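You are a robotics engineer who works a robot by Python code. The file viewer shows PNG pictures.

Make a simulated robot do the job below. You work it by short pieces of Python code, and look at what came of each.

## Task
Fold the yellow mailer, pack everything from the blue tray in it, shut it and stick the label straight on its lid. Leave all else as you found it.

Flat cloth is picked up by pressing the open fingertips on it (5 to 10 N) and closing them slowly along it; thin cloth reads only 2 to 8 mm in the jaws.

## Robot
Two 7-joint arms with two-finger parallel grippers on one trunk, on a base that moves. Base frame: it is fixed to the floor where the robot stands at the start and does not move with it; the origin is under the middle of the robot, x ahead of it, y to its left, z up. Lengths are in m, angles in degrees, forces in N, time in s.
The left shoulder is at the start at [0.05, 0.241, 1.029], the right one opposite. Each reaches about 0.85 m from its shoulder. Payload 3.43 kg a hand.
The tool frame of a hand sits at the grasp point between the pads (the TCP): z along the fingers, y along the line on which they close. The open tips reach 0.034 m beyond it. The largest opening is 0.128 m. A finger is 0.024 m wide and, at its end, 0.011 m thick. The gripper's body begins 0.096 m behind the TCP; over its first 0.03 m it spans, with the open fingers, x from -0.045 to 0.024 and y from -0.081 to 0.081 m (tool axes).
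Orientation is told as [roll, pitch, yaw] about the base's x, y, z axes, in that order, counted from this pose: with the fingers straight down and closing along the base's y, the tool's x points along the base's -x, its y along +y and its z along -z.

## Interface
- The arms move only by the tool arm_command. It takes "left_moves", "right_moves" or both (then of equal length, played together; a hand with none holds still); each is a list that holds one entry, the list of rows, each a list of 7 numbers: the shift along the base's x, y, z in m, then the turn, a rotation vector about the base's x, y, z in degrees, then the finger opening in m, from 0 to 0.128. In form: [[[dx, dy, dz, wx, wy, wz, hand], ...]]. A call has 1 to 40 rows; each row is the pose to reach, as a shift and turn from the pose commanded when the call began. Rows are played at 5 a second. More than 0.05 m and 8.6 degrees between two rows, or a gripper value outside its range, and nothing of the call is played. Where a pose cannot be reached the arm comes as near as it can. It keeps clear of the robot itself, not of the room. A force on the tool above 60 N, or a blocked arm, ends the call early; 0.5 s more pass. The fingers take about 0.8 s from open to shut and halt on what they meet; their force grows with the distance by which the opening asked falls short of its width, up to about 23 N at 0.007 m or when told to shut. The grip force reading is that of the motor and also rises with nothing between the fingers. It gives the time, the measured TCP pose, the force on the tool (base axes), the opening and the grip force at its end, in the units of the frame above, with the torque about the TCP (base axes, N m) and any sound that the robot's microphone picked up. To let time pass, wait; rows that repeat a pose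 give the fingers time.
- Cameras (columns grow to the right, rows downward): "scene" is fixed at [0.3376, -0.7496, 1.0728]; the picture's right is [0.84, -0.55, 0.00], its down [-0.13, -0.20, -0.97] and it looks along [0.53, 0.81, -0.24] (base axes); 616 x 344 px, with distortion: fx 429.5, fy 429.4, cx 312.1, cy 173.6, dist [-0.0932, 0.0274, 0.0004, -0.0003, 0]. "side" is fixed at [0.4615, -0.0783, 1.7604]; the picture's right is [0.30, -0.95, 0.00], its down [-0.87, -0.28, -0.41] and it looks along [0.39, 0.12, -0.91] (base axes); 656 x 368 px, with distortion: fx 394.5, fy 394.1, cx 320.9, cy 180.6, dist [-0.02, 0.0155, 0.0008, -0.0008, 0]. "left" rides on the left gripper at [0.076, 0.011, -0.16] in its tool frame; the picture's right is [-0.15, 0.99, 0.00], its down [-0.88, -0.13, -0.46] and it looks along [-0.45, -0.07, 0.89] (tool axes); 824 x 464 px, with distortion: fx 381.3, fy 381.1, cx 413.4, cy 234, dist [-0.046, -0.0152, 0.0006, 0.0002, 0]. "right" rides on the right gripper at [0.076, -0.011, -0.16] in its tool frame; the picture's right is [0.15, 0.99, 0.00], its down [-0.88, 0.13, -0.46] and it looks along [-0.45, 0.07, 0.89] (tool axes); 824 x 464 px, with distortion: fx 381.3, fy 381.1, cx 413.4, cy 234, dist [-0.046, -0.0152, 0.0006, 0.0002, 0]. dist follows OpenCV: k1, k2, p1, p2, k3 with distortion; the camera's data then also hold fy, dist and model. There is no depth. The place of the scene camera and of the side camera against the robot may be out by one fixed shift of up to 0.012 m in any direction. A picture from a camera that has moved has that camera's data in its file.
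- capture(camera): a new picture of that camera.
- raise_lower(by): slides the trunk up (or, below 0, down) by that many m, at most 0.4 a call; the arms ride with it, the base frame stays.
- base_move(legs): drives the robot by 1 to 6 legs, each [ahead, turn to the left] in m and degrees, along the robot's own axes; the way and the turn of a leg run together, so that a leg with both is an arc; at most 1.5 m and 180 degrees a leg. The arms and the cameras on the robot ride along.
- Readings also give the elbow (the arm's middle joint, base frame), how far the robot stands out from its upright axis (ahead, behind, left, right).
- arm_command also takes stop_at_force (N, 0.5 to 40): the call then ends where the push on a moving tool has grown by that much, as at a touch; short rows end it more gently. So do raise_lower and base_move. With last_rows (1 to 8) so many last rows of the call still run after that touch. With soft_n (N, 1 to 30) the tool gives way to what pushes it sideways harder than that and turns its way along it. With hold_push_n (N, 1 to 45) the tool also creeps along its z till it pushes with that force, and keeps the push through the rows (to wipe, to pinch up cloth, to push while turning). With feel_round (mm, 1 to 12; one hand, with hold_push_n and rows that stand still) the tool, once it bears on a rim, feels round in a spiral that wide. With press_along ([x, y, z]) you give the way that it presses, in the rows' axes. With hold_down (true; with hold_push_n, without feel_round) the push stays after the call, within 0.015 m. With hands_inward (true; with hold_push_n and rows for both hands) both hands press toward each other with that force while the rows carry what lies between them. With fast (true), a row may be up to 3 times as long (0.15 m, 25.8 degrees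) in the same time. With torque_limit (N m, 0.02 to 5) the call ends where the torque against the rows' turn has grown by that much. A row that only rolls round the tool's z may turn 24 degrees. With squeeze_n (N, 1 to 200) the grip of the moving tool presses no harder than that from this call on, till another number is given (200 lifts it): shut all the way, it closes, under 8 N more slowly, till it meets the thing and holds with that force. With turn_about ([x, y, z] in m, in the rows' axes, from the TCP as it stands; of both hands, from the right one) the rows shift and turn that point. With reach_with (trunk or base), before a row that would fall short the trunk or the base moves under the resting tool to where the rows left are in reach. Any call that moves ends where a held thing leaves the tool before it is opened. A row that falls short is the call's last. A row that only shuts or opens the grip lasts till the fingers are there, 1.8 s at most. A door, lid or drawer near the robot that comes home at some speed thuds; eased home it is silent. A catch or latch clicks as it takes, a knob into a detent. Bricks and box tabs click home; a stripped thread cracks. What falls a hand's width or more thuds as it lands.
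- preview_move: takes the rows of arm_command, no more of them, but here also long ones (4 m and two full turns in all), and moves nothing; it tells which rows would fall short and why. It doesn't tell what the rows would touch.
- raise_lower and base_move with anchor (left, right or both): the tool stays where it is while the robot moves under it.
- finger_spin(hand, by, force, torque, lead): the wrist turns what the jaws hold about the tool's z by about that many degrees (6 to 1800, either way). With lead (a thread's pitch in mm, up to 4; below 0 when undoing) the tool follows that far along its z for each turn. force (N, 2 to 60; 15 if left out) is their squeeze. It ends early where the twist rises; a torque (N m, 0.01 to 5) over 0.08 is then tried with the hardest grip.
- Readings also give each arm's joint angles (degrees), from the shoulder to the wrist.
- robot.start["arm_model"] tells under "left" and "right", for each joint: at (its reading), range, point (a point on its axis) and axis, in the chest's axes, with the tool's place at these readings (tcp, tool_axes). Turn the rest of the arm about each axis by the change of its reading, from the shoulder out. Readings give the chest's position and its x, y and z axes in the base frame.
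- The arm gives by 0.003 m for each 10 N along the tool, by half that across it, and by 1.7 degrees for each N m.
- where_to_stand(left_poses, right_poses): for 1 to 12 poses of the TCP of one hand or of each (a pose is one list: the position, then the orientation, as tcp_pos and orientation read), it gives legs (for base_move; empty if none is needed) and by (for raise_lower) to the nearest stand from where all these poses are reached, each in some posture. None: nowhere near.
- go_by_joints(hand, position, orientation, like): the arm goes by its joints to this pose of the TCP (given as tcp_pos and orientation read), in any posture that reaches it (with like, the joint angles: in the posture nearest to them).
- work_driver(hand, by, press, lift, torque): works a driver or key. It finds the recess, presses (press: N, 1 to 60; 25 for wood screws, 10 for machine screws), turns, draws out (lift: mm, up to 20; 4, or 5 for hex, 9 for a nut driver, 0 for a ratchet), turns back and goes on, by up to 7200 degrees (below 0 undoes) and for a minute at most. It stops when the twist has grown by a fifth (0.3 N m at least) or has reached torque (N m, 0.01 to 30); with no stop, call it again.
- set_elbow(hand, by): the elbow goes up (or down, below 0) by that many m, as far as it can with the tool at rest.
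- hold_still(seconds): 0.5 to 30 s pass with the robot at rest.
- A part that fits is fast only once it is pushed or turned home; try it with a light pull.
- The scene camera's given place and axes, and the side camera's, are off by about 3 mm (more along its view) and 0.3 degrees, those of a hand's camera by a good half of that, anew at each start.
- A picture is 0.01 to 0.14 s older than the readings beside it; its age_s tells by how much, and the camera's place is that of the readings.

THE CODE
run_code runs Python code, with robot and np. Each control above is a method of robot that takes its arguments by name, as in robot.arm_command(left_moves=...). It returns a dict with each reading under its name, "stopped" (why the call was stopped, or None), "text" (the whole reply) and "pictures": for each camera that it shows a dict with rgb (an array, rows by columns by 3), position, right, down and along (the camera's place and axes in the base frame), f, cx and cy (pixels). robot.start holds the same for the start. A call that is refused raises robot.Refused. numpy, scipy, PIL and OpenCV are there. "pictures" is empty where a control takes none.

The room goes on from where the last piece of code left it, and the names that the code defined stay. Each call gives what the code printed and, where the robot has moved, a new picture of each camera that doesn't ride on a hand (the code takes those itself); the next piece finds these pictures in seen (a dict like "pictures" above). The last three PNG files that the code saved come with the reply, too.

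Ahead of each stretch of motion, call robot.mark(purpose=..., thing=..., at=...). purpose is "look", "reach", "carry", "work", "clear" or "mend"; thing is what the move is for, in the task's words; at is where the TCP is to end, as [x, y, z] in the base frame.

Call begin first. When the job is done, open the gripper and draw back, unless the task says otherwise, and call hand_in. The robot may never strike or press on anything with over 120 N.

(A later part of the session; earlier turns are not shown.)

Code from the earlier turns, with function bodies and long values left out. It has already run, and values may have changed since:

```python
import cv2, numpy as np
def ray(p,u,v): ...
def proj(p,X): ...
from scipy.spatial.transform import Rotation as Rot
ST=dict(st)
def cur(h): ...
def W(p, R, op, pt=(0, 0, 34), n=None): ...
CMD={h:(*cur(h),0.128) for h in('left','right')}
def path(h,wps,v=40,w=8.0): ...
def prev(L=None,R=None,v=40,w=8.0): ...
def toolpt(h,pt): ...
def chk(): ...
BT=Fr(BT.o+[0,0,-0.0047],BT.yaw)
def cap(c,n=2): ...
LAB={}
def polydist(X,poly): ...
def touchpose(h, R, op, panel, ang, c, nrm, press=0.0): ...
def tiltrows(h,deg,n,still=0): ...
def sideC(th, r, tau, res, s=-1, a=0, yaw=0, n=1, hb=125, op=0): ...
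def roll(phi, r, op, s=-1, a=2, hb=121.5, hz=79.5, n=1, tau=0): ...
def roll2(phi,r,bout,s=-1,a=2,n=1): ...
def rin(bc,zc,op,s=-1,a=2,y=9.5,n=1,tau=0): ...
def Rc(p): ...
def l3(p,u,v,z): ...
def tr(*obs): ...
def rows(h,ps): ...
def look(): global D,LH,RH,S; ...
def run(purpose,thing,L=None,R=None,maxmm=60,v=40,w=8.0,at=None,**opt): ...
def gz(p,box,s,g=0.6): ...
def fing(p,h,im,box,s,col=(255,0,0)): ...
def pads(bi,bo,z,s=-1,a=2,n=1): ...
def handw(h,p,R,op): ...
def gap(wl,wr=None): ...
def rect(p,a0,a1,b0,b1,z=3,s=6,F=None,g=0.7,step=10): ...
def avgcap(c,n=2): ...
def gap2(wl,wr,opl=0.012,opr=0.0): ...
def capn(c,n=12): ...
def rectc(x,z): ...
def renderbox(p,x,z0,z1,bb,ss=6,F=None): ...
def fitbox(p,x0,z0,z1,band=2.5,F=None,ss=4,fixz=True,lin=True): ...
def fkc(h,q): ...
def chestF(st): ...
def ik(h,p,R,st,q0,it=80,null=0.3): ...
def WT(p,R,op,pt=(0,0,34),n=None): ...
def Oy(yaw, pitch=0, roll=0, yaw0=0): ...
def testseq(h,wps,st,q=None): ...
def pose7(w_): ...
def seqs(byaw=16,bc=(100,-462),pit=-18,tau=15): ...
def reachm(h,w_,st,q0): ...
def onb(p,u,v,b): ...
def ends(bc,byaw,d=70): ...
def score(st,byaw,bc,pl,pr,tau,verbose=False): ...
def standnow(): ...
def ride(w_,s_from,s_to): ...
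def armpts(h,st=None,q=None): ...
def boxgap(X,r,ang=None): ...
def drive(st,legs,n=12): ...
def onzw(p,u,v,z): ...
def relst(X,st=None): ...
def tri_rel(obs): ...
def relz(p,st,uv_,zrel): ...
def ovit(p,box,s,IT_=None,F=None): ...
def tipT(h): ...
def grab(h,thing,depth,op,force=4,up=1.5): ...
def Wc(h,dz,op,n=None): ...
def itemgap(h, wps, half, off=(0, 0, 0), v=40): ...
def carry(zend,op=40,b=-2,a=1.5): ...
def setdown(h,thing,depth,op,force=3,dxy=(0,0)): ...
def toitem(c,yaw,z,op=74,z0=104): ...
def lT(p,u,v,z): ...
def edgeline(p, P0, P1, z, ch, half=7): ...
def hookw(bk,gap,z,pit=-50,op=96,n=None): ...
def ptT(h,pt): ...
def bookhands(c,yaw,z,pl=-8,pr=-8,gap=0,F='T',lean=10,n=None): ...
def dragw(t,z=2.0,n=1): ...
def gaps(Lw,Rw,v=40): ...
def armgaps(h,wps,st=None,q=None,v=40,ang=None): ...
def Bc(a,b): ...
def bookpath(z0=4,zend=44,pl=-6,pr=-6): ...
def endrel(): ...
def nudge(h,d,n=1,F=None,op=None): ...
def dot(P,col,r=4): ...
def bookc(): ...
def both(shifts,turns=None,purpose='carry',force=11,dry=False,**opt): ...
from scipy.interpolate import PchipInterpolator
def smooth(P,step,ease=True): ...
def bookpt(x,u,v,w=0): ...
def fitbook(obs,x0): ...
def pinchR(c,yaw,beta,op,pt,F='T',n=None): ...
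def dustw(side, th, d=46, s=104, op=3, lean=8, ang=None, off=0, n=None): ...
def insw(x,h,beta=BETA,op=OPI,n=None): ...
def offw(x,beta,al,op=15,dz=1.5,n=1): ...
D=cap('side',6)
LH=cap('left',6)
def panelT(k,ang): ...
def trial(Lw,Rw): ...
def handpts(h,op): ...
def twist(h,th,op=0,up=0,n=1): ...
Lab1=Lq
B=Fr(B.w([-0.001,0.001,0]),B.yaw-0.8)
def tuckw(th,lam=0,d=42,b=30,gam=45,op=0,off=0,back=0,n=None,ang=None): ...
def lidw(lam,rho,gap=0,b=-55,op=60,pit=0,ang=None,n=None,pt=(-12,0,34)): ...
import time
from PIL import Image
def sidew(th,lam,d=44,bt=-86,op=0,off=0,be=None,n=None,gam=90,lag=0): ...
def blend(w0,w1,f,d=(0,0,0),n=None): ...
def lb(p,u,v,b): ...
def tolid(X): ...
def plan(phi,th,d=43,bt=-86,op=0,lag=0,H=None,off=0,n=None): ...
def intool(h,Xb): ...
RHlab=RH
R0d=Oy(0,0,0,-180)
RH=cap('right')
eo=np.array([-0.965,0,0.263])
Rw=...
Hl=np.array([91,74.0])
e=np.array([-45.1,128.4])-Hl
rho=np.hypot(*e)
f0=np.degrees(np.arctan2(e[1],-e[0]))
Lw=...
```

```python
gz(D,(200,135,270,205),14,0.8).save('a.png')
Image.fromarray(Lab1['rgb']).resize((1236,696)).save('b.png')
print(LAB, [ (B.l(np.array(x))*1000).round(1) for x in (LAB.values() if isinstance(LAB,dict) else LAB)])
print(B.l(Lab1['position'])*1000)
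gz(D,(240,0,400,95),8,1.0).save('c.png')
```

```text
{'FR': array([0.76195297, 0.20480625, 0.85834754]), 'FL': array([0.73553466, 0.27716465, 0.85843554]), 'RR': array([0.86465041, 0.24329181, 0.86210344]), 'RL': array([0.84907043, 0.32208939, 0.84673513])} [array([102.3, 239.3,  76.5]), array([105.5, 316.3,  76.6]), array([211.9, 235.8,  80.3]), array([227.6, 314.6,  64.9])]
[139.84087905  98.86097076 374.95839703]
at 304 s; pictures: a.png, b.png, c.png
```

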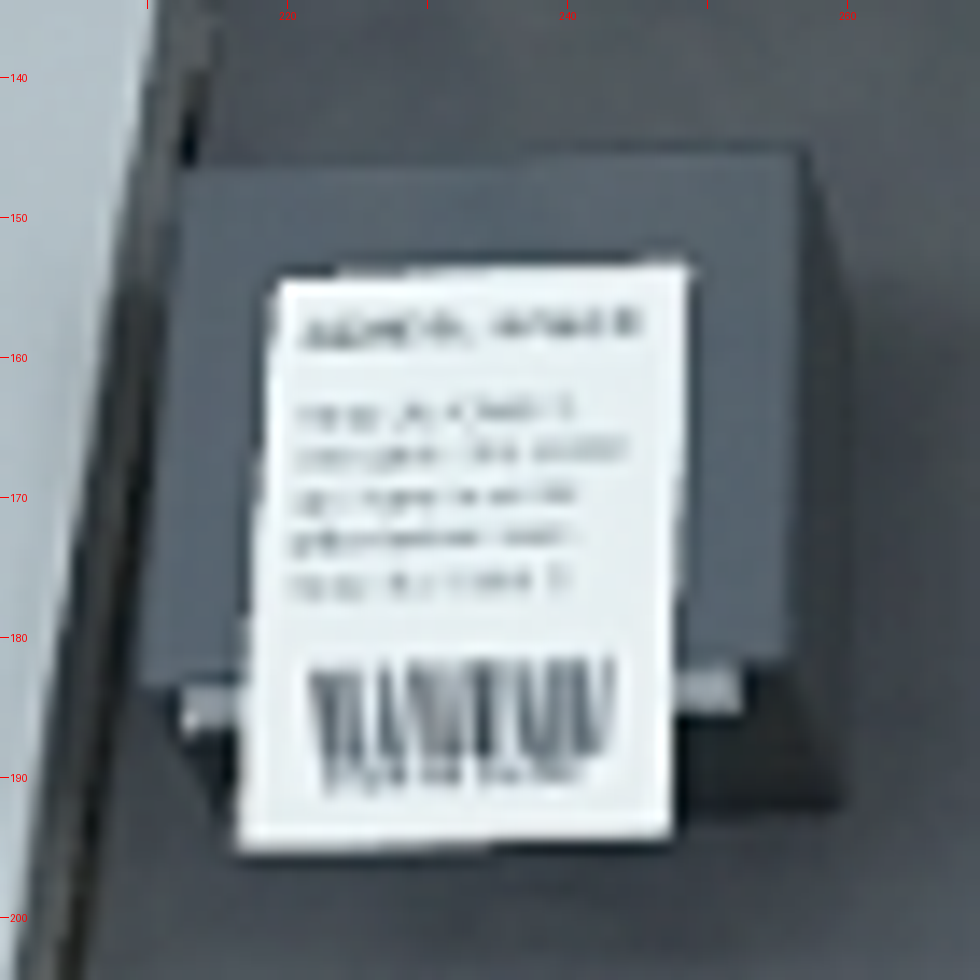

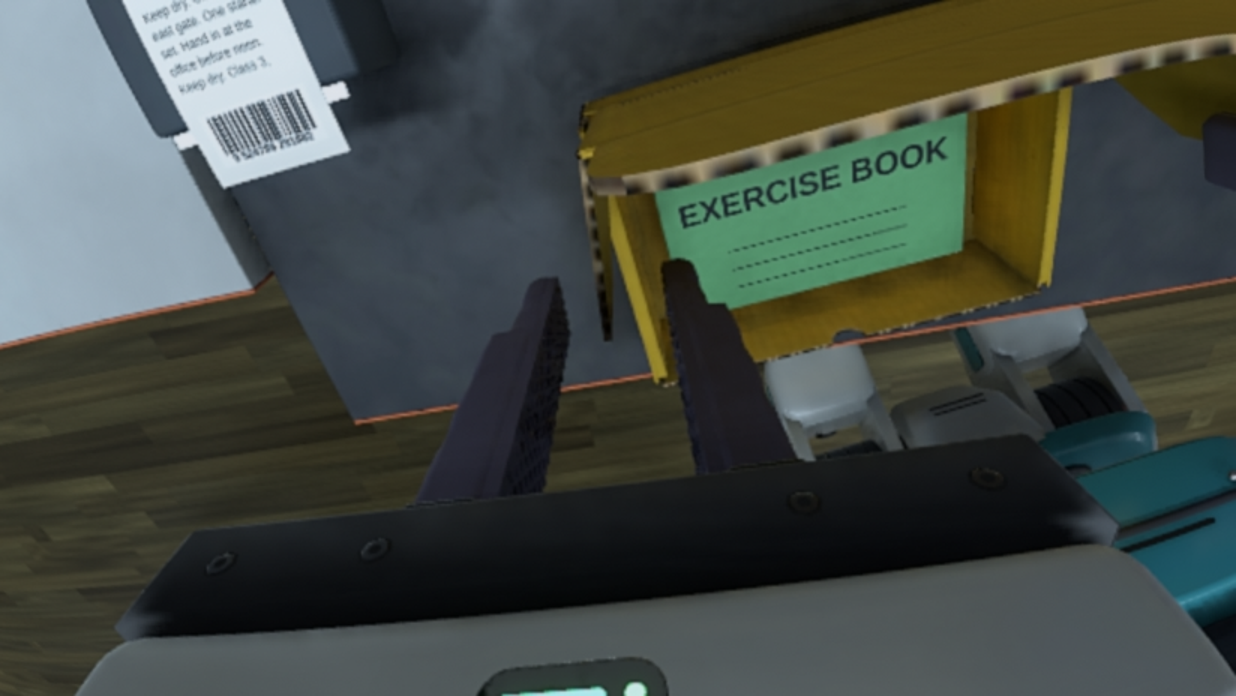

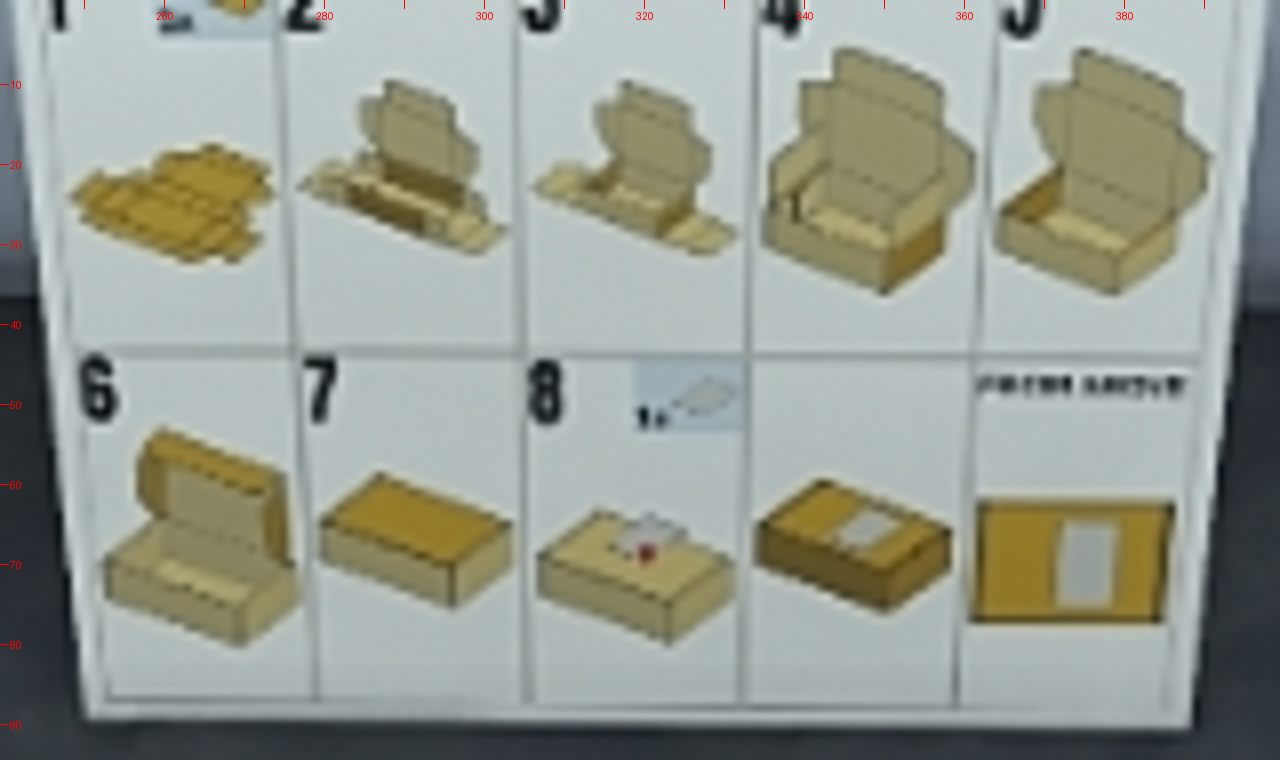

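```python
D8=cap('side',8); S8=cap('scene',8)
gz(D8,(352,52,396,86),24,1.0).save('a.png')
gz(S8,(415,135,465,175),24,1.0).save('b.png')
```

```text
at 304 s; pictures: a.png, b.png
```

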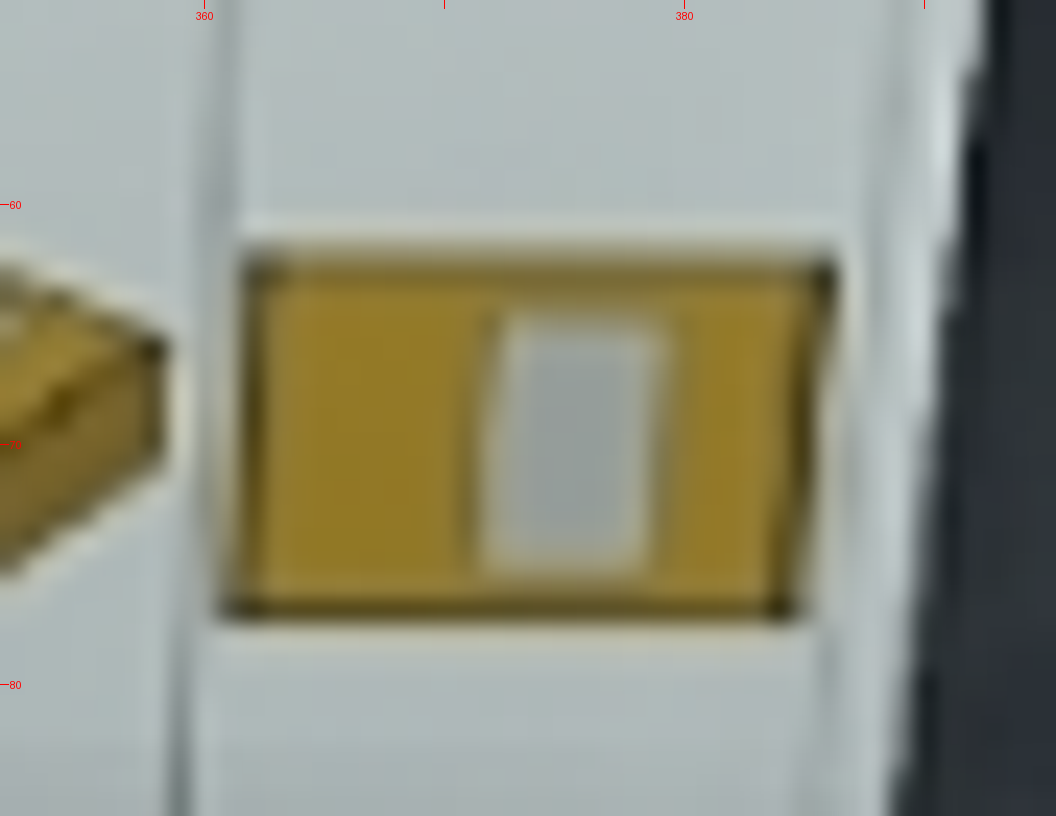

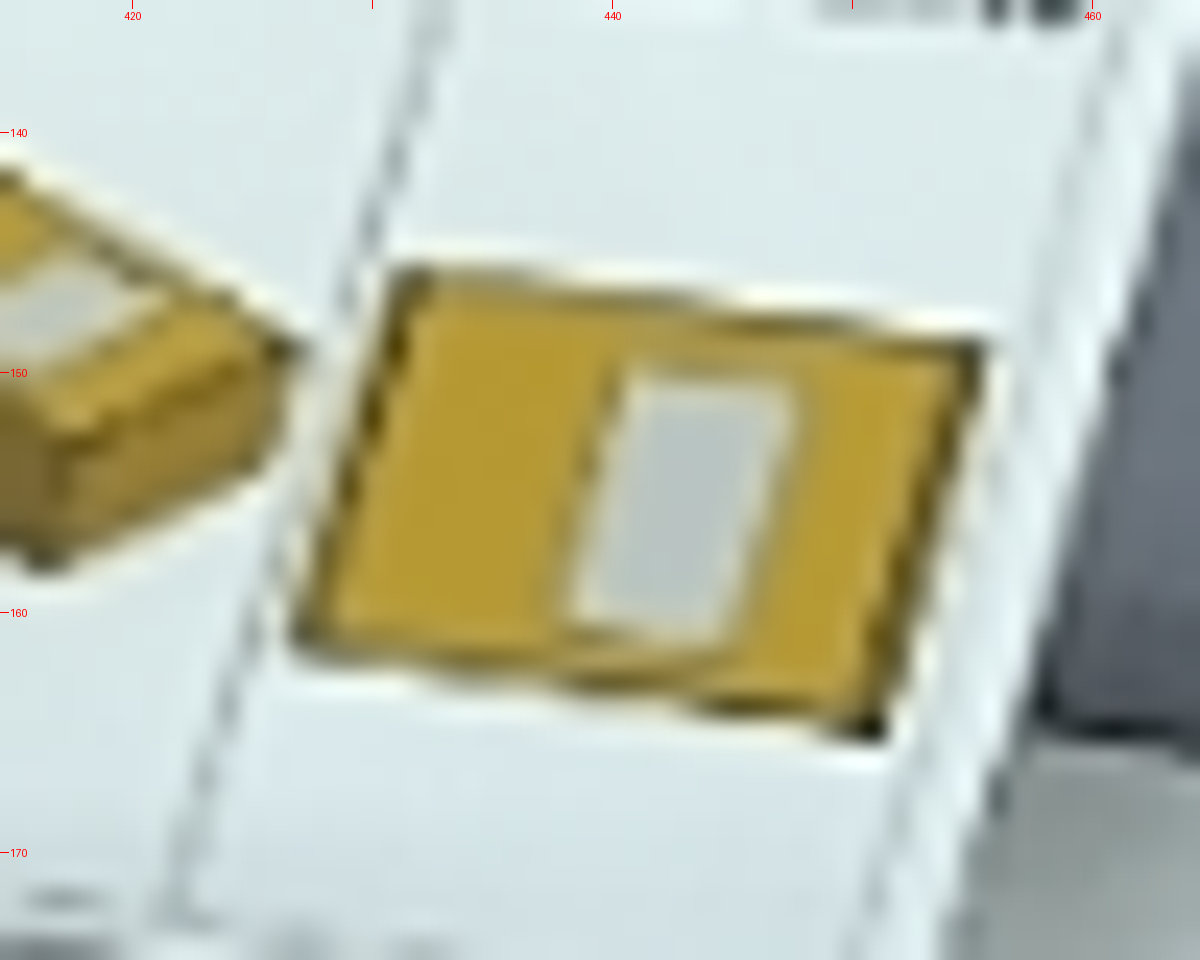

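```python
for nm,(u,v) in [('FL',(216.4,195.5)),('FR',(247.6,194.3)),('RR',(248.8,153.1)),('RL',(219.2,154.3)),('barL',(212.6,186.8)),('barR',(252.5,185.4)),('bodyL',(209.5,183.7)),('bodyR',(255.8,181.8)),('bodyRR',(257,145))]:
    print(nm,l3(D,u,v,76.5))
for nm,(u,v) in [('FL',(150.3,125.3)),('FR',(233.2,99.8)),('barL',(119.5,99.5)),('barR',(232,63.5))]: print(nm,l3(Lab1,u,v,76.5))
def labR(yaw,pit,side,yaw0=0):
    z=np.array([1.,0,0]); x=np.array([0,side,0.]); R=np.c_[x,np.cross(z,x),z]
    return Rot.from_euler('z',yaw0,degrees=True).as_matrix()@Rot.from_euler('y',pit,degrees=True).as_matrix()@Rot.from_euler('z',yaw,degrees=True).as_matrix()@R
st0=standnow(); print(st0)
rng=np.random.default_rng(0)
def track(h,wps,st,q,p0=None):
    old=CMD[h]
    if p0 is not None: CMD[h]=(p0['p'],p0['R'],p0['op'])
    ps=path(h,wps,40); CMD[h]=old; mm=999; ee=0
    for p,R,o in ps:
        q,err,mg,el=ik(h,p,R,st,q,it=25); mm=min(mm,mg); ee=max(ee,err)
    return q,round(ee,1),round(mm),el.round(0)
for back in(0,0.1,0.16,0.22):
  st=drive(st0,[(-back,0)])[-1]
  for side in(1,-1):
    for yaw,pit in[(0,8),(-25,8),(-45,8)]:
        up=W((-30,80,150),R0d,30); g=W((121,278,77),labR(yaw,pit,side,-2.4),20); pl=W((-35,-16,90),labR(yaw,pit+8,side),0)
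        q1,e1,m1,el1=track('left',[up,g],st,ST['left_joint angles'])
        q2,e2,m2,el2=track('left',[pl],st,q1,g)
        print(back,side,yaw,pit,'| grasp',np.round(q1),e1,m1,el1,'| place',np.round(q2),e2,m2,el2)
```

```text
FL [104.1 318.4  76.5]
FR [100.9 241.1  76.5]
RR [217.2 237.1  76.5]
RL [220.2 314.1  76.5]
barL [128.7 328.5  76.5]
barR [124.1 228.6  76.5]
bodyL [137.9 336.5  76.5]
bodyR [133.3 220.2  76.5]
bodyRR [239.6 215.4  76.5]
FL [109.5 314.1  76.5]
FR [107.3 240.5  76.5]
barL [134.8 325.8  76.5]
barR [131.  228.6  76.5]
(np.float64(-0.3833060692981134), np.float64(-0.1915072822712065), 6.949999999999999, 1.1236)
0 1 0 8 | grasp [ 148.  135. -147.  115. -129.    5.   86.] 168.7 0 [-487.  269.  155.] | place [ 135.  147. -147.  144. -164.   44.  112.] 308.2 0 [-552.  210.  151.]
0 1 -25 8 | grasp [  71.   84. -115.   86.   46.   45.  -55.] 0.0 18 [-357.  364.  318.] | place [  46.   79. -113.  144.  117.   52. -157.] 43.5 0 [-351.  359.  284.]
0 1 -45 8 | grasp [  67.   70. -112.   55.   27.   74.  -34.] 0.0 18 [-289.  351.  288.] | place [  60.   89. -115.  136.   72.   25. -102.] 0.0 8 [-383.  363.  322.]
0 -1 0 8 | grasp [  79.   95. -126.  138. -164.   49.   34.] 378.6 0 [-411.  361.  332.] | place [ 100.  -23. -147.  144. -144.  115.  103.] 492.6 0 [-69. -42. 372.]
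0 -1 -25 8 | grasp [  72.   84. -116.   86. -134.  -45.  -55.] 43.8 0 [-357.  364.  318.] | place [  46.   80. -113.  144.  -63.  -52. -157.] 43.4 0 [-351.  359.  284.]
0 -1 -45 8 | grasp [  27.   67.  -45.   55.   -6.   71. -172.] 151.0 0 [-324.  341.  229.] | place [ -33.    9.   21.  136.  -92.   65. -144.] 8.5 0 [-518.   89.   75.]
0.1 1 0 8 | grasp [   1.   48.   -6.   94. -129.    7.   87.] 0.1 28 [-468.  274.  135.] | place [ -36.  -23.  -10.  141. -164.   37.   50.] 38.0 0 [-598. -100.  101.]
0.1 1 -25 8 | grasp [ 51.  69. -80.  66.  25.  41. -35.] 0.0 28 [-393.  334.  262.] | place [  53.   73.  -99.  137.  137.   41. -159.] 0.1 7 [-411.  340.  273.]
0.1 1 -45 8 | grasp [ 61.  40. -83.   2.   5.  91. -17.] 8.7 0 [-265.  249.  220.] | place [170.  39.  -6.   2.  81.  63. 172.] 1271.2 0 [-463.  237.  583.]
0.1 -1 0 8 | grasp [   1.   51.  -10.   94. -149.    5.  -70.] 210.0 0 [-467.  283.  146.] | place [ -36.  -23.  -10.  141. -164.   37. -130.] 38.1 0 [-598. -100.  101.]
0.1 -1 -25 8 | grasp [  72.   68. -113.   66. -136.  -46.  -45.] 0.2 0 [-371.  335.  294.] | place [  66.   72. -113.  137.  -45.  -43. -155.] 0.1 7 [-396.  340.  287.]
0.1 -1 -45 8 | grasp [  53.   39.    2.   13.  -74.   90. -172.] 84.1 0 [-283.  259.  211.] | place [ -12.   12.   14.  123. -100.   65. -136.] 23.2 0 [-512.  106.   42.]
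0.16 1 0 8 | grasp [  74.   64. -111.   81.  -68.  -30.   71.] 0.1 27 [-409.  320.  291.] | place [  69.   45. -111.  132.  -21.  -86.   14.] 0.0 12 [-333.  264.  251.]
0.16 1 -25 8 | grasp [ 51.  55. -66.  47.   3.  45. -20.] 0.0 27 [-399.  295.  226.] | place [  1.  50. -28. 128.  10. -26. -49.] 0.0 16 [-530.  267.  136.]
0.16 1 -45 8 | grasp [ 62.  41. -69.  12. -11.  80. -14.] 42.2 0 [-326.  250.  232.] | place [ -65.  -23.  -87.    2.  -62.   49. -172.] 1243.6 0 [-755. -134.  224.]
0.16 -1 0 8 | grasp [  19.   50.  -24.   81. -129.    3.  -88.] 96.0 0 [-466.  275.  153.] | place [ -20.  -23.   -5.  133. -164.   42. -124.] 47.5 0 [-587.  -97.   68.]
0.16 -1 -25 8 | grasp [  73.   55. -115.   46. -136.  -50.  -37.] 0.1 15 [-371.  298.  276.] | place [  74.   66. -114.  128.  -40.  -39. -151.] 0.0 16 [-420.  324.  295.]
0.16 -1 -45 8 | grasp [  55.   37.  -13.   16.  -61.   82. -171.] 85.9 0 [-332.  244.  214.] | place [ 170.  -23.  -35.    2.  -93.  112. -172.] 1036.8 0 [-473.  -92.  621.]
0.22 1 0 8 | grasp [ 35.  44. -33.  64. -55.   5.  17.] 0.0 26 [-463.  251.  161.] | place [ 46.  44. -78. 122. -20. -70.  -5.] 0.0 22 [-435.  249.  180.]
0.22 1 -25 8 | grasp [ 61.  36. -60.  12. -13.  58. -16.] 8.8 10 [-370.  222.  224.] | place [ 32.  58. -58. 117.  -8. -23. -15.] 0.0 27 [-508.  291.  195.]
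0.22 1 -45 8 | grasp [ 64.  39. -61.  14. -21.  73. -11.] 79.2 2 [-374.  234.  238.] | place [ 40.  60. -63. 100. -20.  14.   3.] 50.2 2 [-497.  300.  219.]
0.22 -1 0 8 | grasp [  41.   49.  -49.   64. -128.   -5.  -80.] 48.1 0 [-459.  268.  188.] | place [  -7.  -23.   -0.  123. -164.   44. -120.] 58.2 0 [-579.  -95.   56.]
0.22 -1 -25 8 | grasp [  68.   36. -120.   12. -134.  -60.  -22.] 9.2 10 [-365.  222.  234.] | place [  79.   59. -114.  117.  -38.  -33. -146.] 0.0 26 [-445.  304.  300.]
0.22 -1 -45 8 | grasp [  60.   36.  -34.   13.  -44.   75. -170.] 116.2 0 [-372.  227.  229.] | place [  11.   33.  -11.  100.  -88.   44. -135.] 103.2 0 [-531.  199.   88.]
at 304 s; pictures: none, as the robot has not moved
```

```python
print('label rear right from the side view',lb(RHlab,642,73,237), 'body top front right',lb(RHlab,584,94,221),'body bottom rear',lb(RHlab,671.5,127,216),'body top rear',lb(RHlab,671,71,216))
LY=-2.2
def labw(c,op,yaw=-45,pit=8,y0=LY,back=0,n=None):
    R=labR(yaw,pit,1,y0); return W(np.array(c,float)-R[:,2]*back,R,op,n=n)
LG=np.array([119,277,75.5])
preL=labw(LG,24,back=36)
def tipw(w_): return B.l(w_['p']+w_['R'][:,2]*0.034)*1000
def tippath(h,knots,w1,step,ops=None):
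    # knots: (a,b,z,f) of the fingertips' middle, f = share of the turn
    R0_=CMD[h][1]; rv=Rot.from_matrix(w1['R']@R0_.T).as_rotvec(); ang=np.degrees(np.linalg.norm(rv)); o0=CMD[h][2]*1000; o1=w1['op']*1000
    K=np.array([[*tipw(dict(p=CMD[h][0],R=R0_)),0]]+[list(k) for k in knots]+[[*tipw(w1),1]],float)
    s=np.r_[0,np.cumsum(np.maximum(np.linalg.norm(np.diff(K[:,:3],axis=0),axis=1)/step,np.diff(K[:,3])*ang/7.0))]; f=PchipInterpolator(s,K)
    n=int(np.ceil(s[-1]))+2; w_=np.ones(n); w_[0]=w_[-1]=0.35; w_[1]=w_[-2]=0.7
    out=[]
    for k in f(np.cumsum(w_)/w_.sum()*s[-1]):
        out.append(W(k[:3],B.R.T@Rot.from_rotvec(rv*k[3]).as_matrix()@R0_,o0+(o1-o0)*k[3],n=1))
    return out
def room(h,wps):
    out=[]
    for p,R,o in path(h,wps,40):
        X=np.vstack(list(handpts(h,o).values()))@R.T/1000+p; Xb=B.l(X)*1000; Xt=BT.l(X)*1000
        dbox=lambda X,lo,hi: np.linalg.norm(np.maximum(0,np.maximum(np.array(lo)-X,X-np.array(hi))),axis=1).min()
        out.append((round(Xb[:,2].min()),round(dbox(Xt,(40,388,-30),(900,1500,22))),round(dbox(Xb,(131,216,0),(246,337,76))),round(dbox(Xb,(-86,-130,0),(93,128,74)))))
    return out
Lw=tippath('left',[(-40,8,100,0.03),(-5,120,135,0.3),(55,250,125,0.72),(82,303,90,0.95)],preL,36)
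print(len(Lw),room('left',Lw)); prev(Lw,None)
g=labw(LG,24); pl=labw((-41,-18,90),0,pit=16,y0=0)
trial([Lw[3],Lw[8],Lw[12],preL,g,labw((95,277,115),0,pit=16),labw((20,150,118),0,pit=16),labw((-41,-18,115),0,pit=16,y0=0),pl,labw((-41,-18,86),0,pit=28,y0=0),labw((-41,-18,86),10,pit=20,y0=0,back=50)],None)
```

```text
label rear right from the side view [224.2 237.   77.4] body top front right [141.9 221.   74.8] body bottom rear [249.  216.    3.6] body top rear [249.7 216.   75.1]
17 [(84, 367, 244, 10), (100, 363, 238, 26), (112, 344, 220, 38), (119, 315, 195, 45), (122, 284, 170, 48), (121, 255, 150, 51), (118, 228, 133, 59), (115, 204, 119, 71), (112, 181, 107, 84), (109, 160, 96, 97), (106, 141, 86, 112), (102, 124, 76, 127), (95, 106, 67, 143), (77, 84, 57, 159), (49, 62, 46, 168), (29, 48, 36, 168), (19, 40, 29, 167)]
17 rows: every row is in reach
every row is in reach
at 304 s; pictures: scene, side
```

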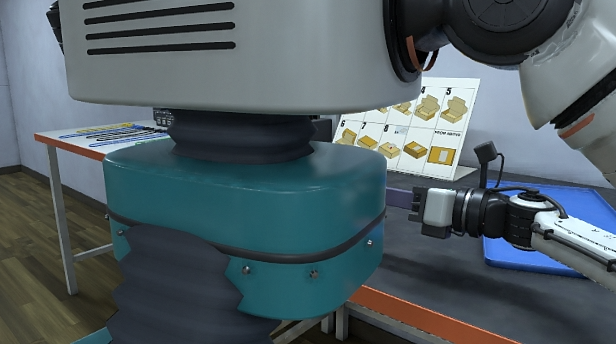

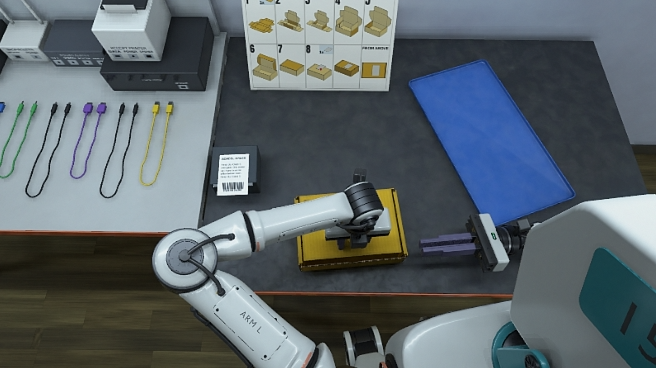

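```python
run('reach','label',L=Lw,maxmm=420)
time.sleep(0.3); look(); gz(LH,(250,40,650,330),3,0.8).save('a.png'); gz(D,(190,130,425,290),5,0.7).save('b.png'); print(BT.l(np.array(ST['left_elbow']))*1000)
```

```text
17 rows
t 308.2 stopped: None
  > left joints allow a turn about the tool's z of: [140.0, -210.0]
  > stops so far: 2, the hardest at 68 N
  left tcp [ 72.5 327.9  84.9] tip [ 95.4 302.9  81.6] rpy [  84.4   -5.5 -137. ] F [-0.4  0.6  0.3] M [ 0.02 -0.04 -0.02] op 0.0238 0.1 q [69.6, 72.6, -117.1, 53.4, 29.0, 78.8, -34.1]
  right tcp [ -73.4 -187.7  102.2] tip [ -73.5 -153.7  102.2] rpy [ -89.8   74.8 -179.6] F [-1.1  0.5 -1. ] M [-0.01  0.02  0.  ] op 0.0101 0.1 q [-2.4, 47.2, -31.7, 120.9, -52.3, 42.1, -76.0]
  resync left [ 0.6 -0.5  2.5] 0.18
[-299.36422909  352.44559019  296.4       ]
at 308 s; pictures: scene, side, h.png, a.png, b.png
```

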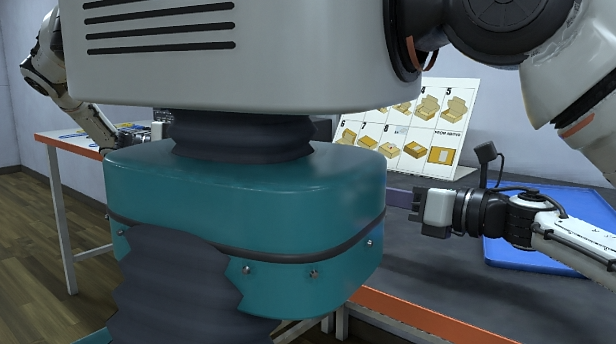

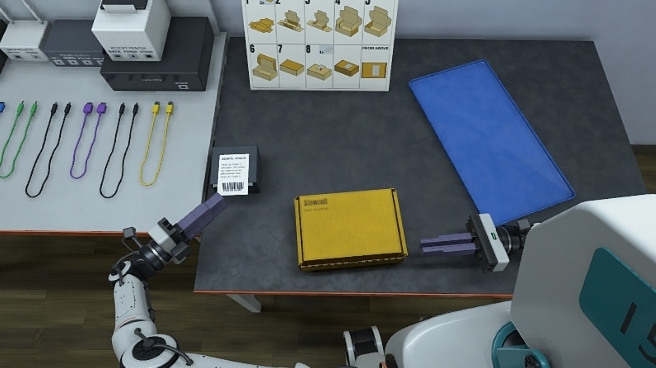

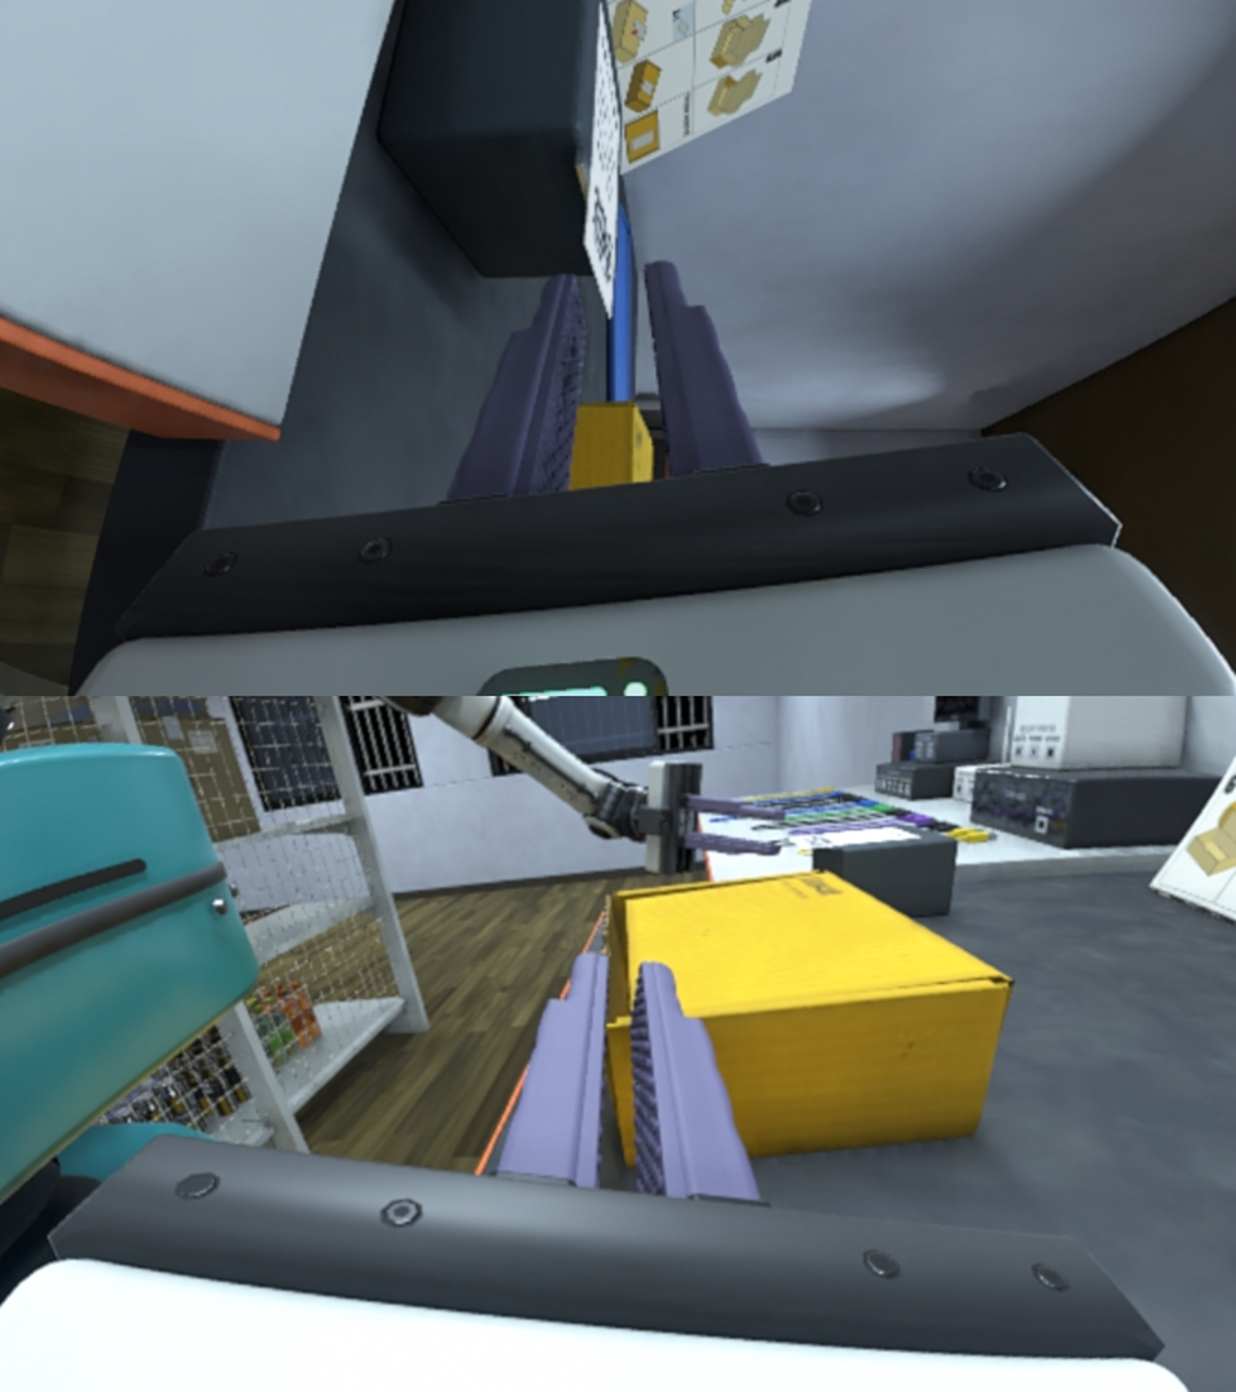

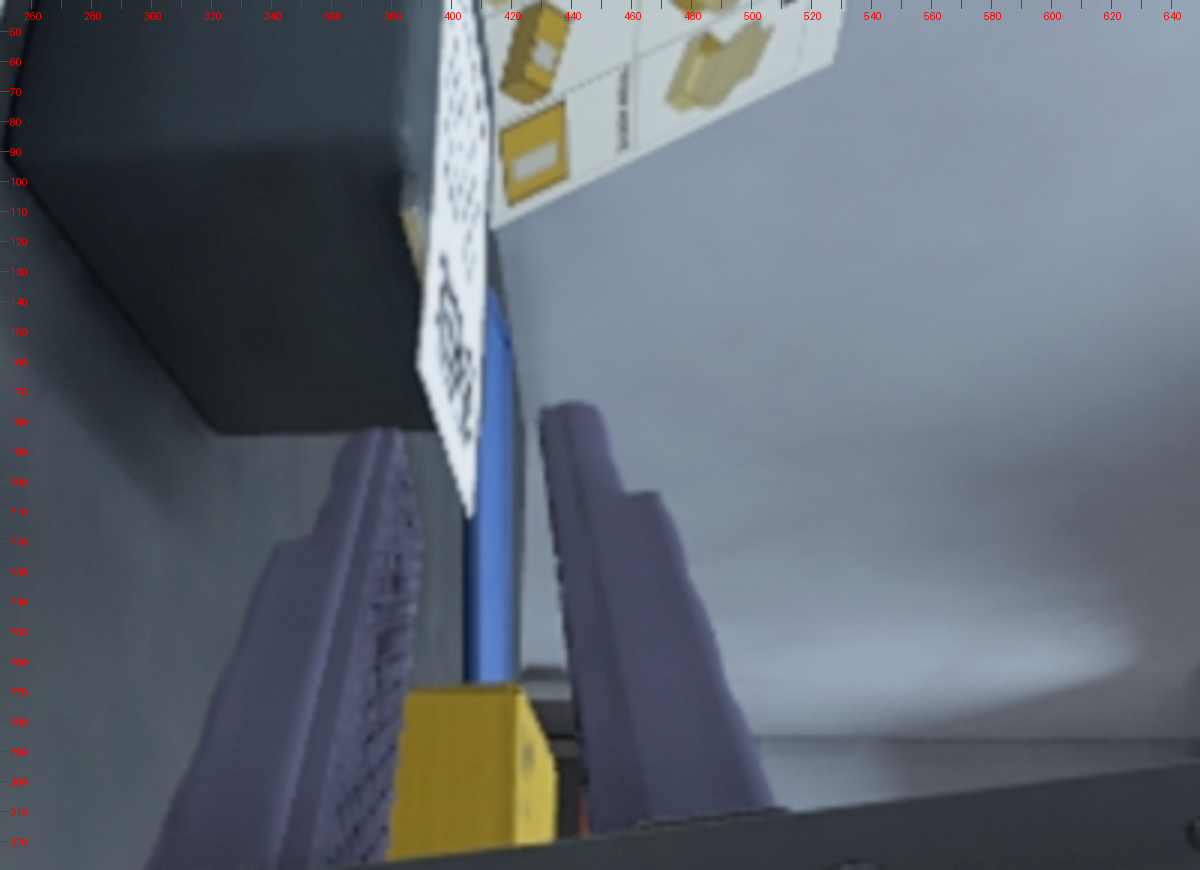

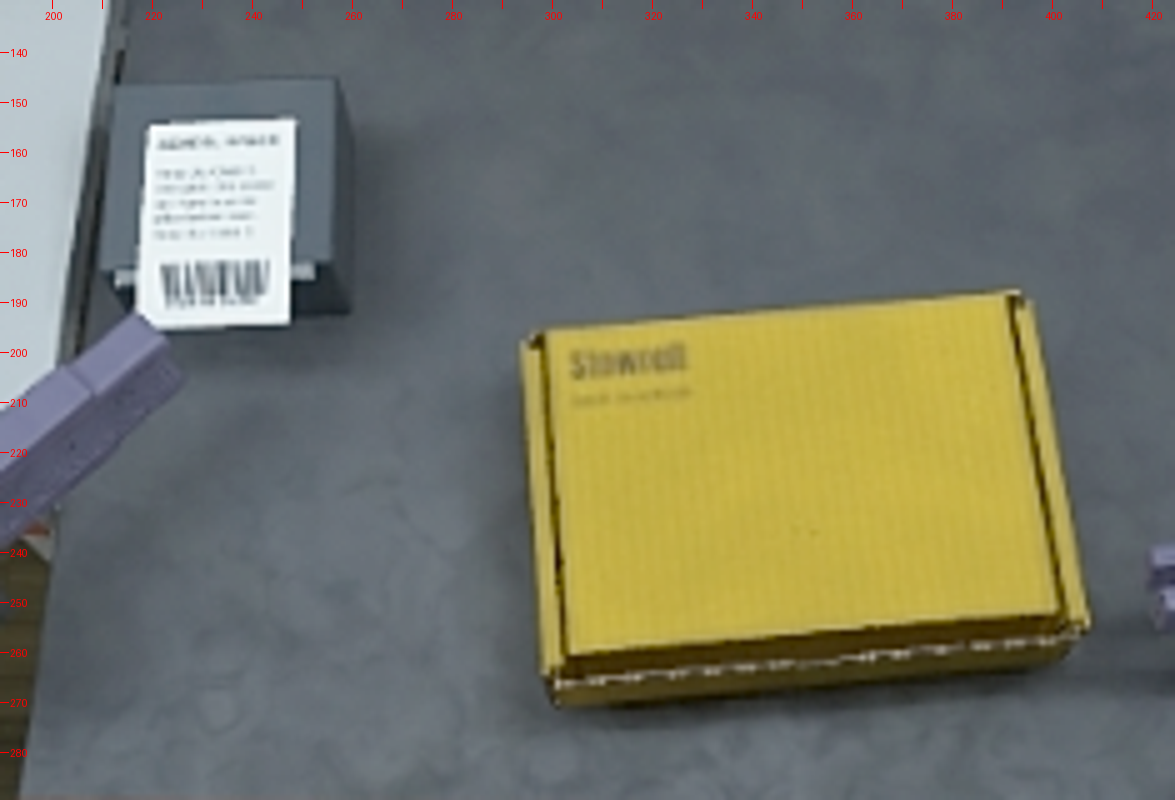

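```python
def tri2(obs):
    A=np.zeros((3,3));b=np.zeros(3); rs=[]
    for p,u,v in obs:
        o,d=ray(p,u,v); d=d/np.linalg.norm(d); M=np.eye(3)-np.outer(d,d); A+=M; b+=M@o; rs.append((o,M))
    X=np.linalg.solve(A,b); return (B.l(X)*1000).round(1),[round(np.linalg.norm(M@(X-o))*1000,1) for o,M in rs]
print('FL',tri2([(LH,388.7,161),(Lab1,150.3,125.3)]),tri2([(LH,388.7,161),(D,216.4,195.5)]))
print('FR',tri2([(LH,407,212),(Lab1,233.2,99.8)]),tri2([(LH,407,212),(D,247.6,194.3)]))
print('barL',tri2([(LH,384,112),(Lab1,119.5,99.5)]))
print(B.l(LH['position'])*1000)
p,R=cur('left')
for sy in(-1,1): print([proj(LH,(p+R@np.array([x,sy*11.9,34])/1000)[None]).round(1) for x in(-12,12)])
print('upper fingertip in side cam',l3(D,216.8,192.2,105),l3(D,223.2,197.2,105),toolpt('left',(12,23,34)),toolpt('left',(-12,23,34)))
Dbox=cap('side',6)
```

```text
FL (array([110.9, 317.9,  72.8]), [np.float64(2.0), np.float64(2.0)]) (array([108.8, 320.6,  72.5]), [np.float64(2.9), np.float64(2.9)])
FR (array([108.6, 242.4,  73.7]), [np.float64(1.7), np.float64(1.7)]) (array([106.6, 242.9,  72.3]), [np.float64(3.8), np.float64(3.8)])
barL (array([134.7, 329.6,  71.5]), [np.float64(0.1), np.float64(0.1)])
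[ 24.98039957 496.57455883 107.11367615]
[array([[389.4, 225.2]]), array([[381.6, 185. ]])]
[array([[431.7, 219.7]]), array([[426.1, 178.8]])]
upper fingertip in side cam [100.4 310.5 105. ] [ 86.  294.8 105. ] [107.3 310.9 103.2] [ 89.8 294.6 105.5]
at 308 s; pictures: none, as the robot has not moved
```

```python
LG=np.array([120.2,278,71.6])
Lw=[labw(LG+[0,0,1.5],22,back=24,n=1),labw(LG,19,back=11,n=1),labw(LG,15,back=3,n=1),labw(LG,12,n=1),labw(LG,0,n=1)]
print(room('left',Lw))
run('reach','label',L=Lw,maxmm=60)
time.sleep(0.2); look(); gz(LH,(300,20,520,260),5,0.8).save('a.png'); gz(D,(190,130,290,230),9,0.7).save('b.png')
```

```text
[(15, 38, 19, 160), (13, 31, 10, 150), (12, 25, 4, 145), (12, 23, 1, 143), (12, 23, 2, 143)]
5 rows
t 309.8 stopped: None
  > left joints allow a turn about the tool's z of: [140.0, -210.0]
  > stops so far: 2, the hardest at 68 N
  left tcp [ 95.6 306.4  79.8] tip [118.6 281.5  76.8] rpy [  85.    -5.1 -136.7] F [-6.6  4.7  9.6] M [ 0.03 -0.42  0.17] op 0.0001 23.6 q [72.0, 69.5, -120.5, 54.6, 32.5, 75.6, -36.2]
  right tcp [ -73.5 -188.8  102.5] tip [ -73.5 -154.8  102.5] rpy [ -89.8   75.  -179.7] F [-0.1  0.1 -0.2] M [-0.   -0.01 -0.01] op 0.0101 0.1 q [-2.3, 47.3, -31.7, 121.0, -52.3, 42.0, -75.8]
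at 310 s; pictures: scene, side, h.png, a.png, b.png
```

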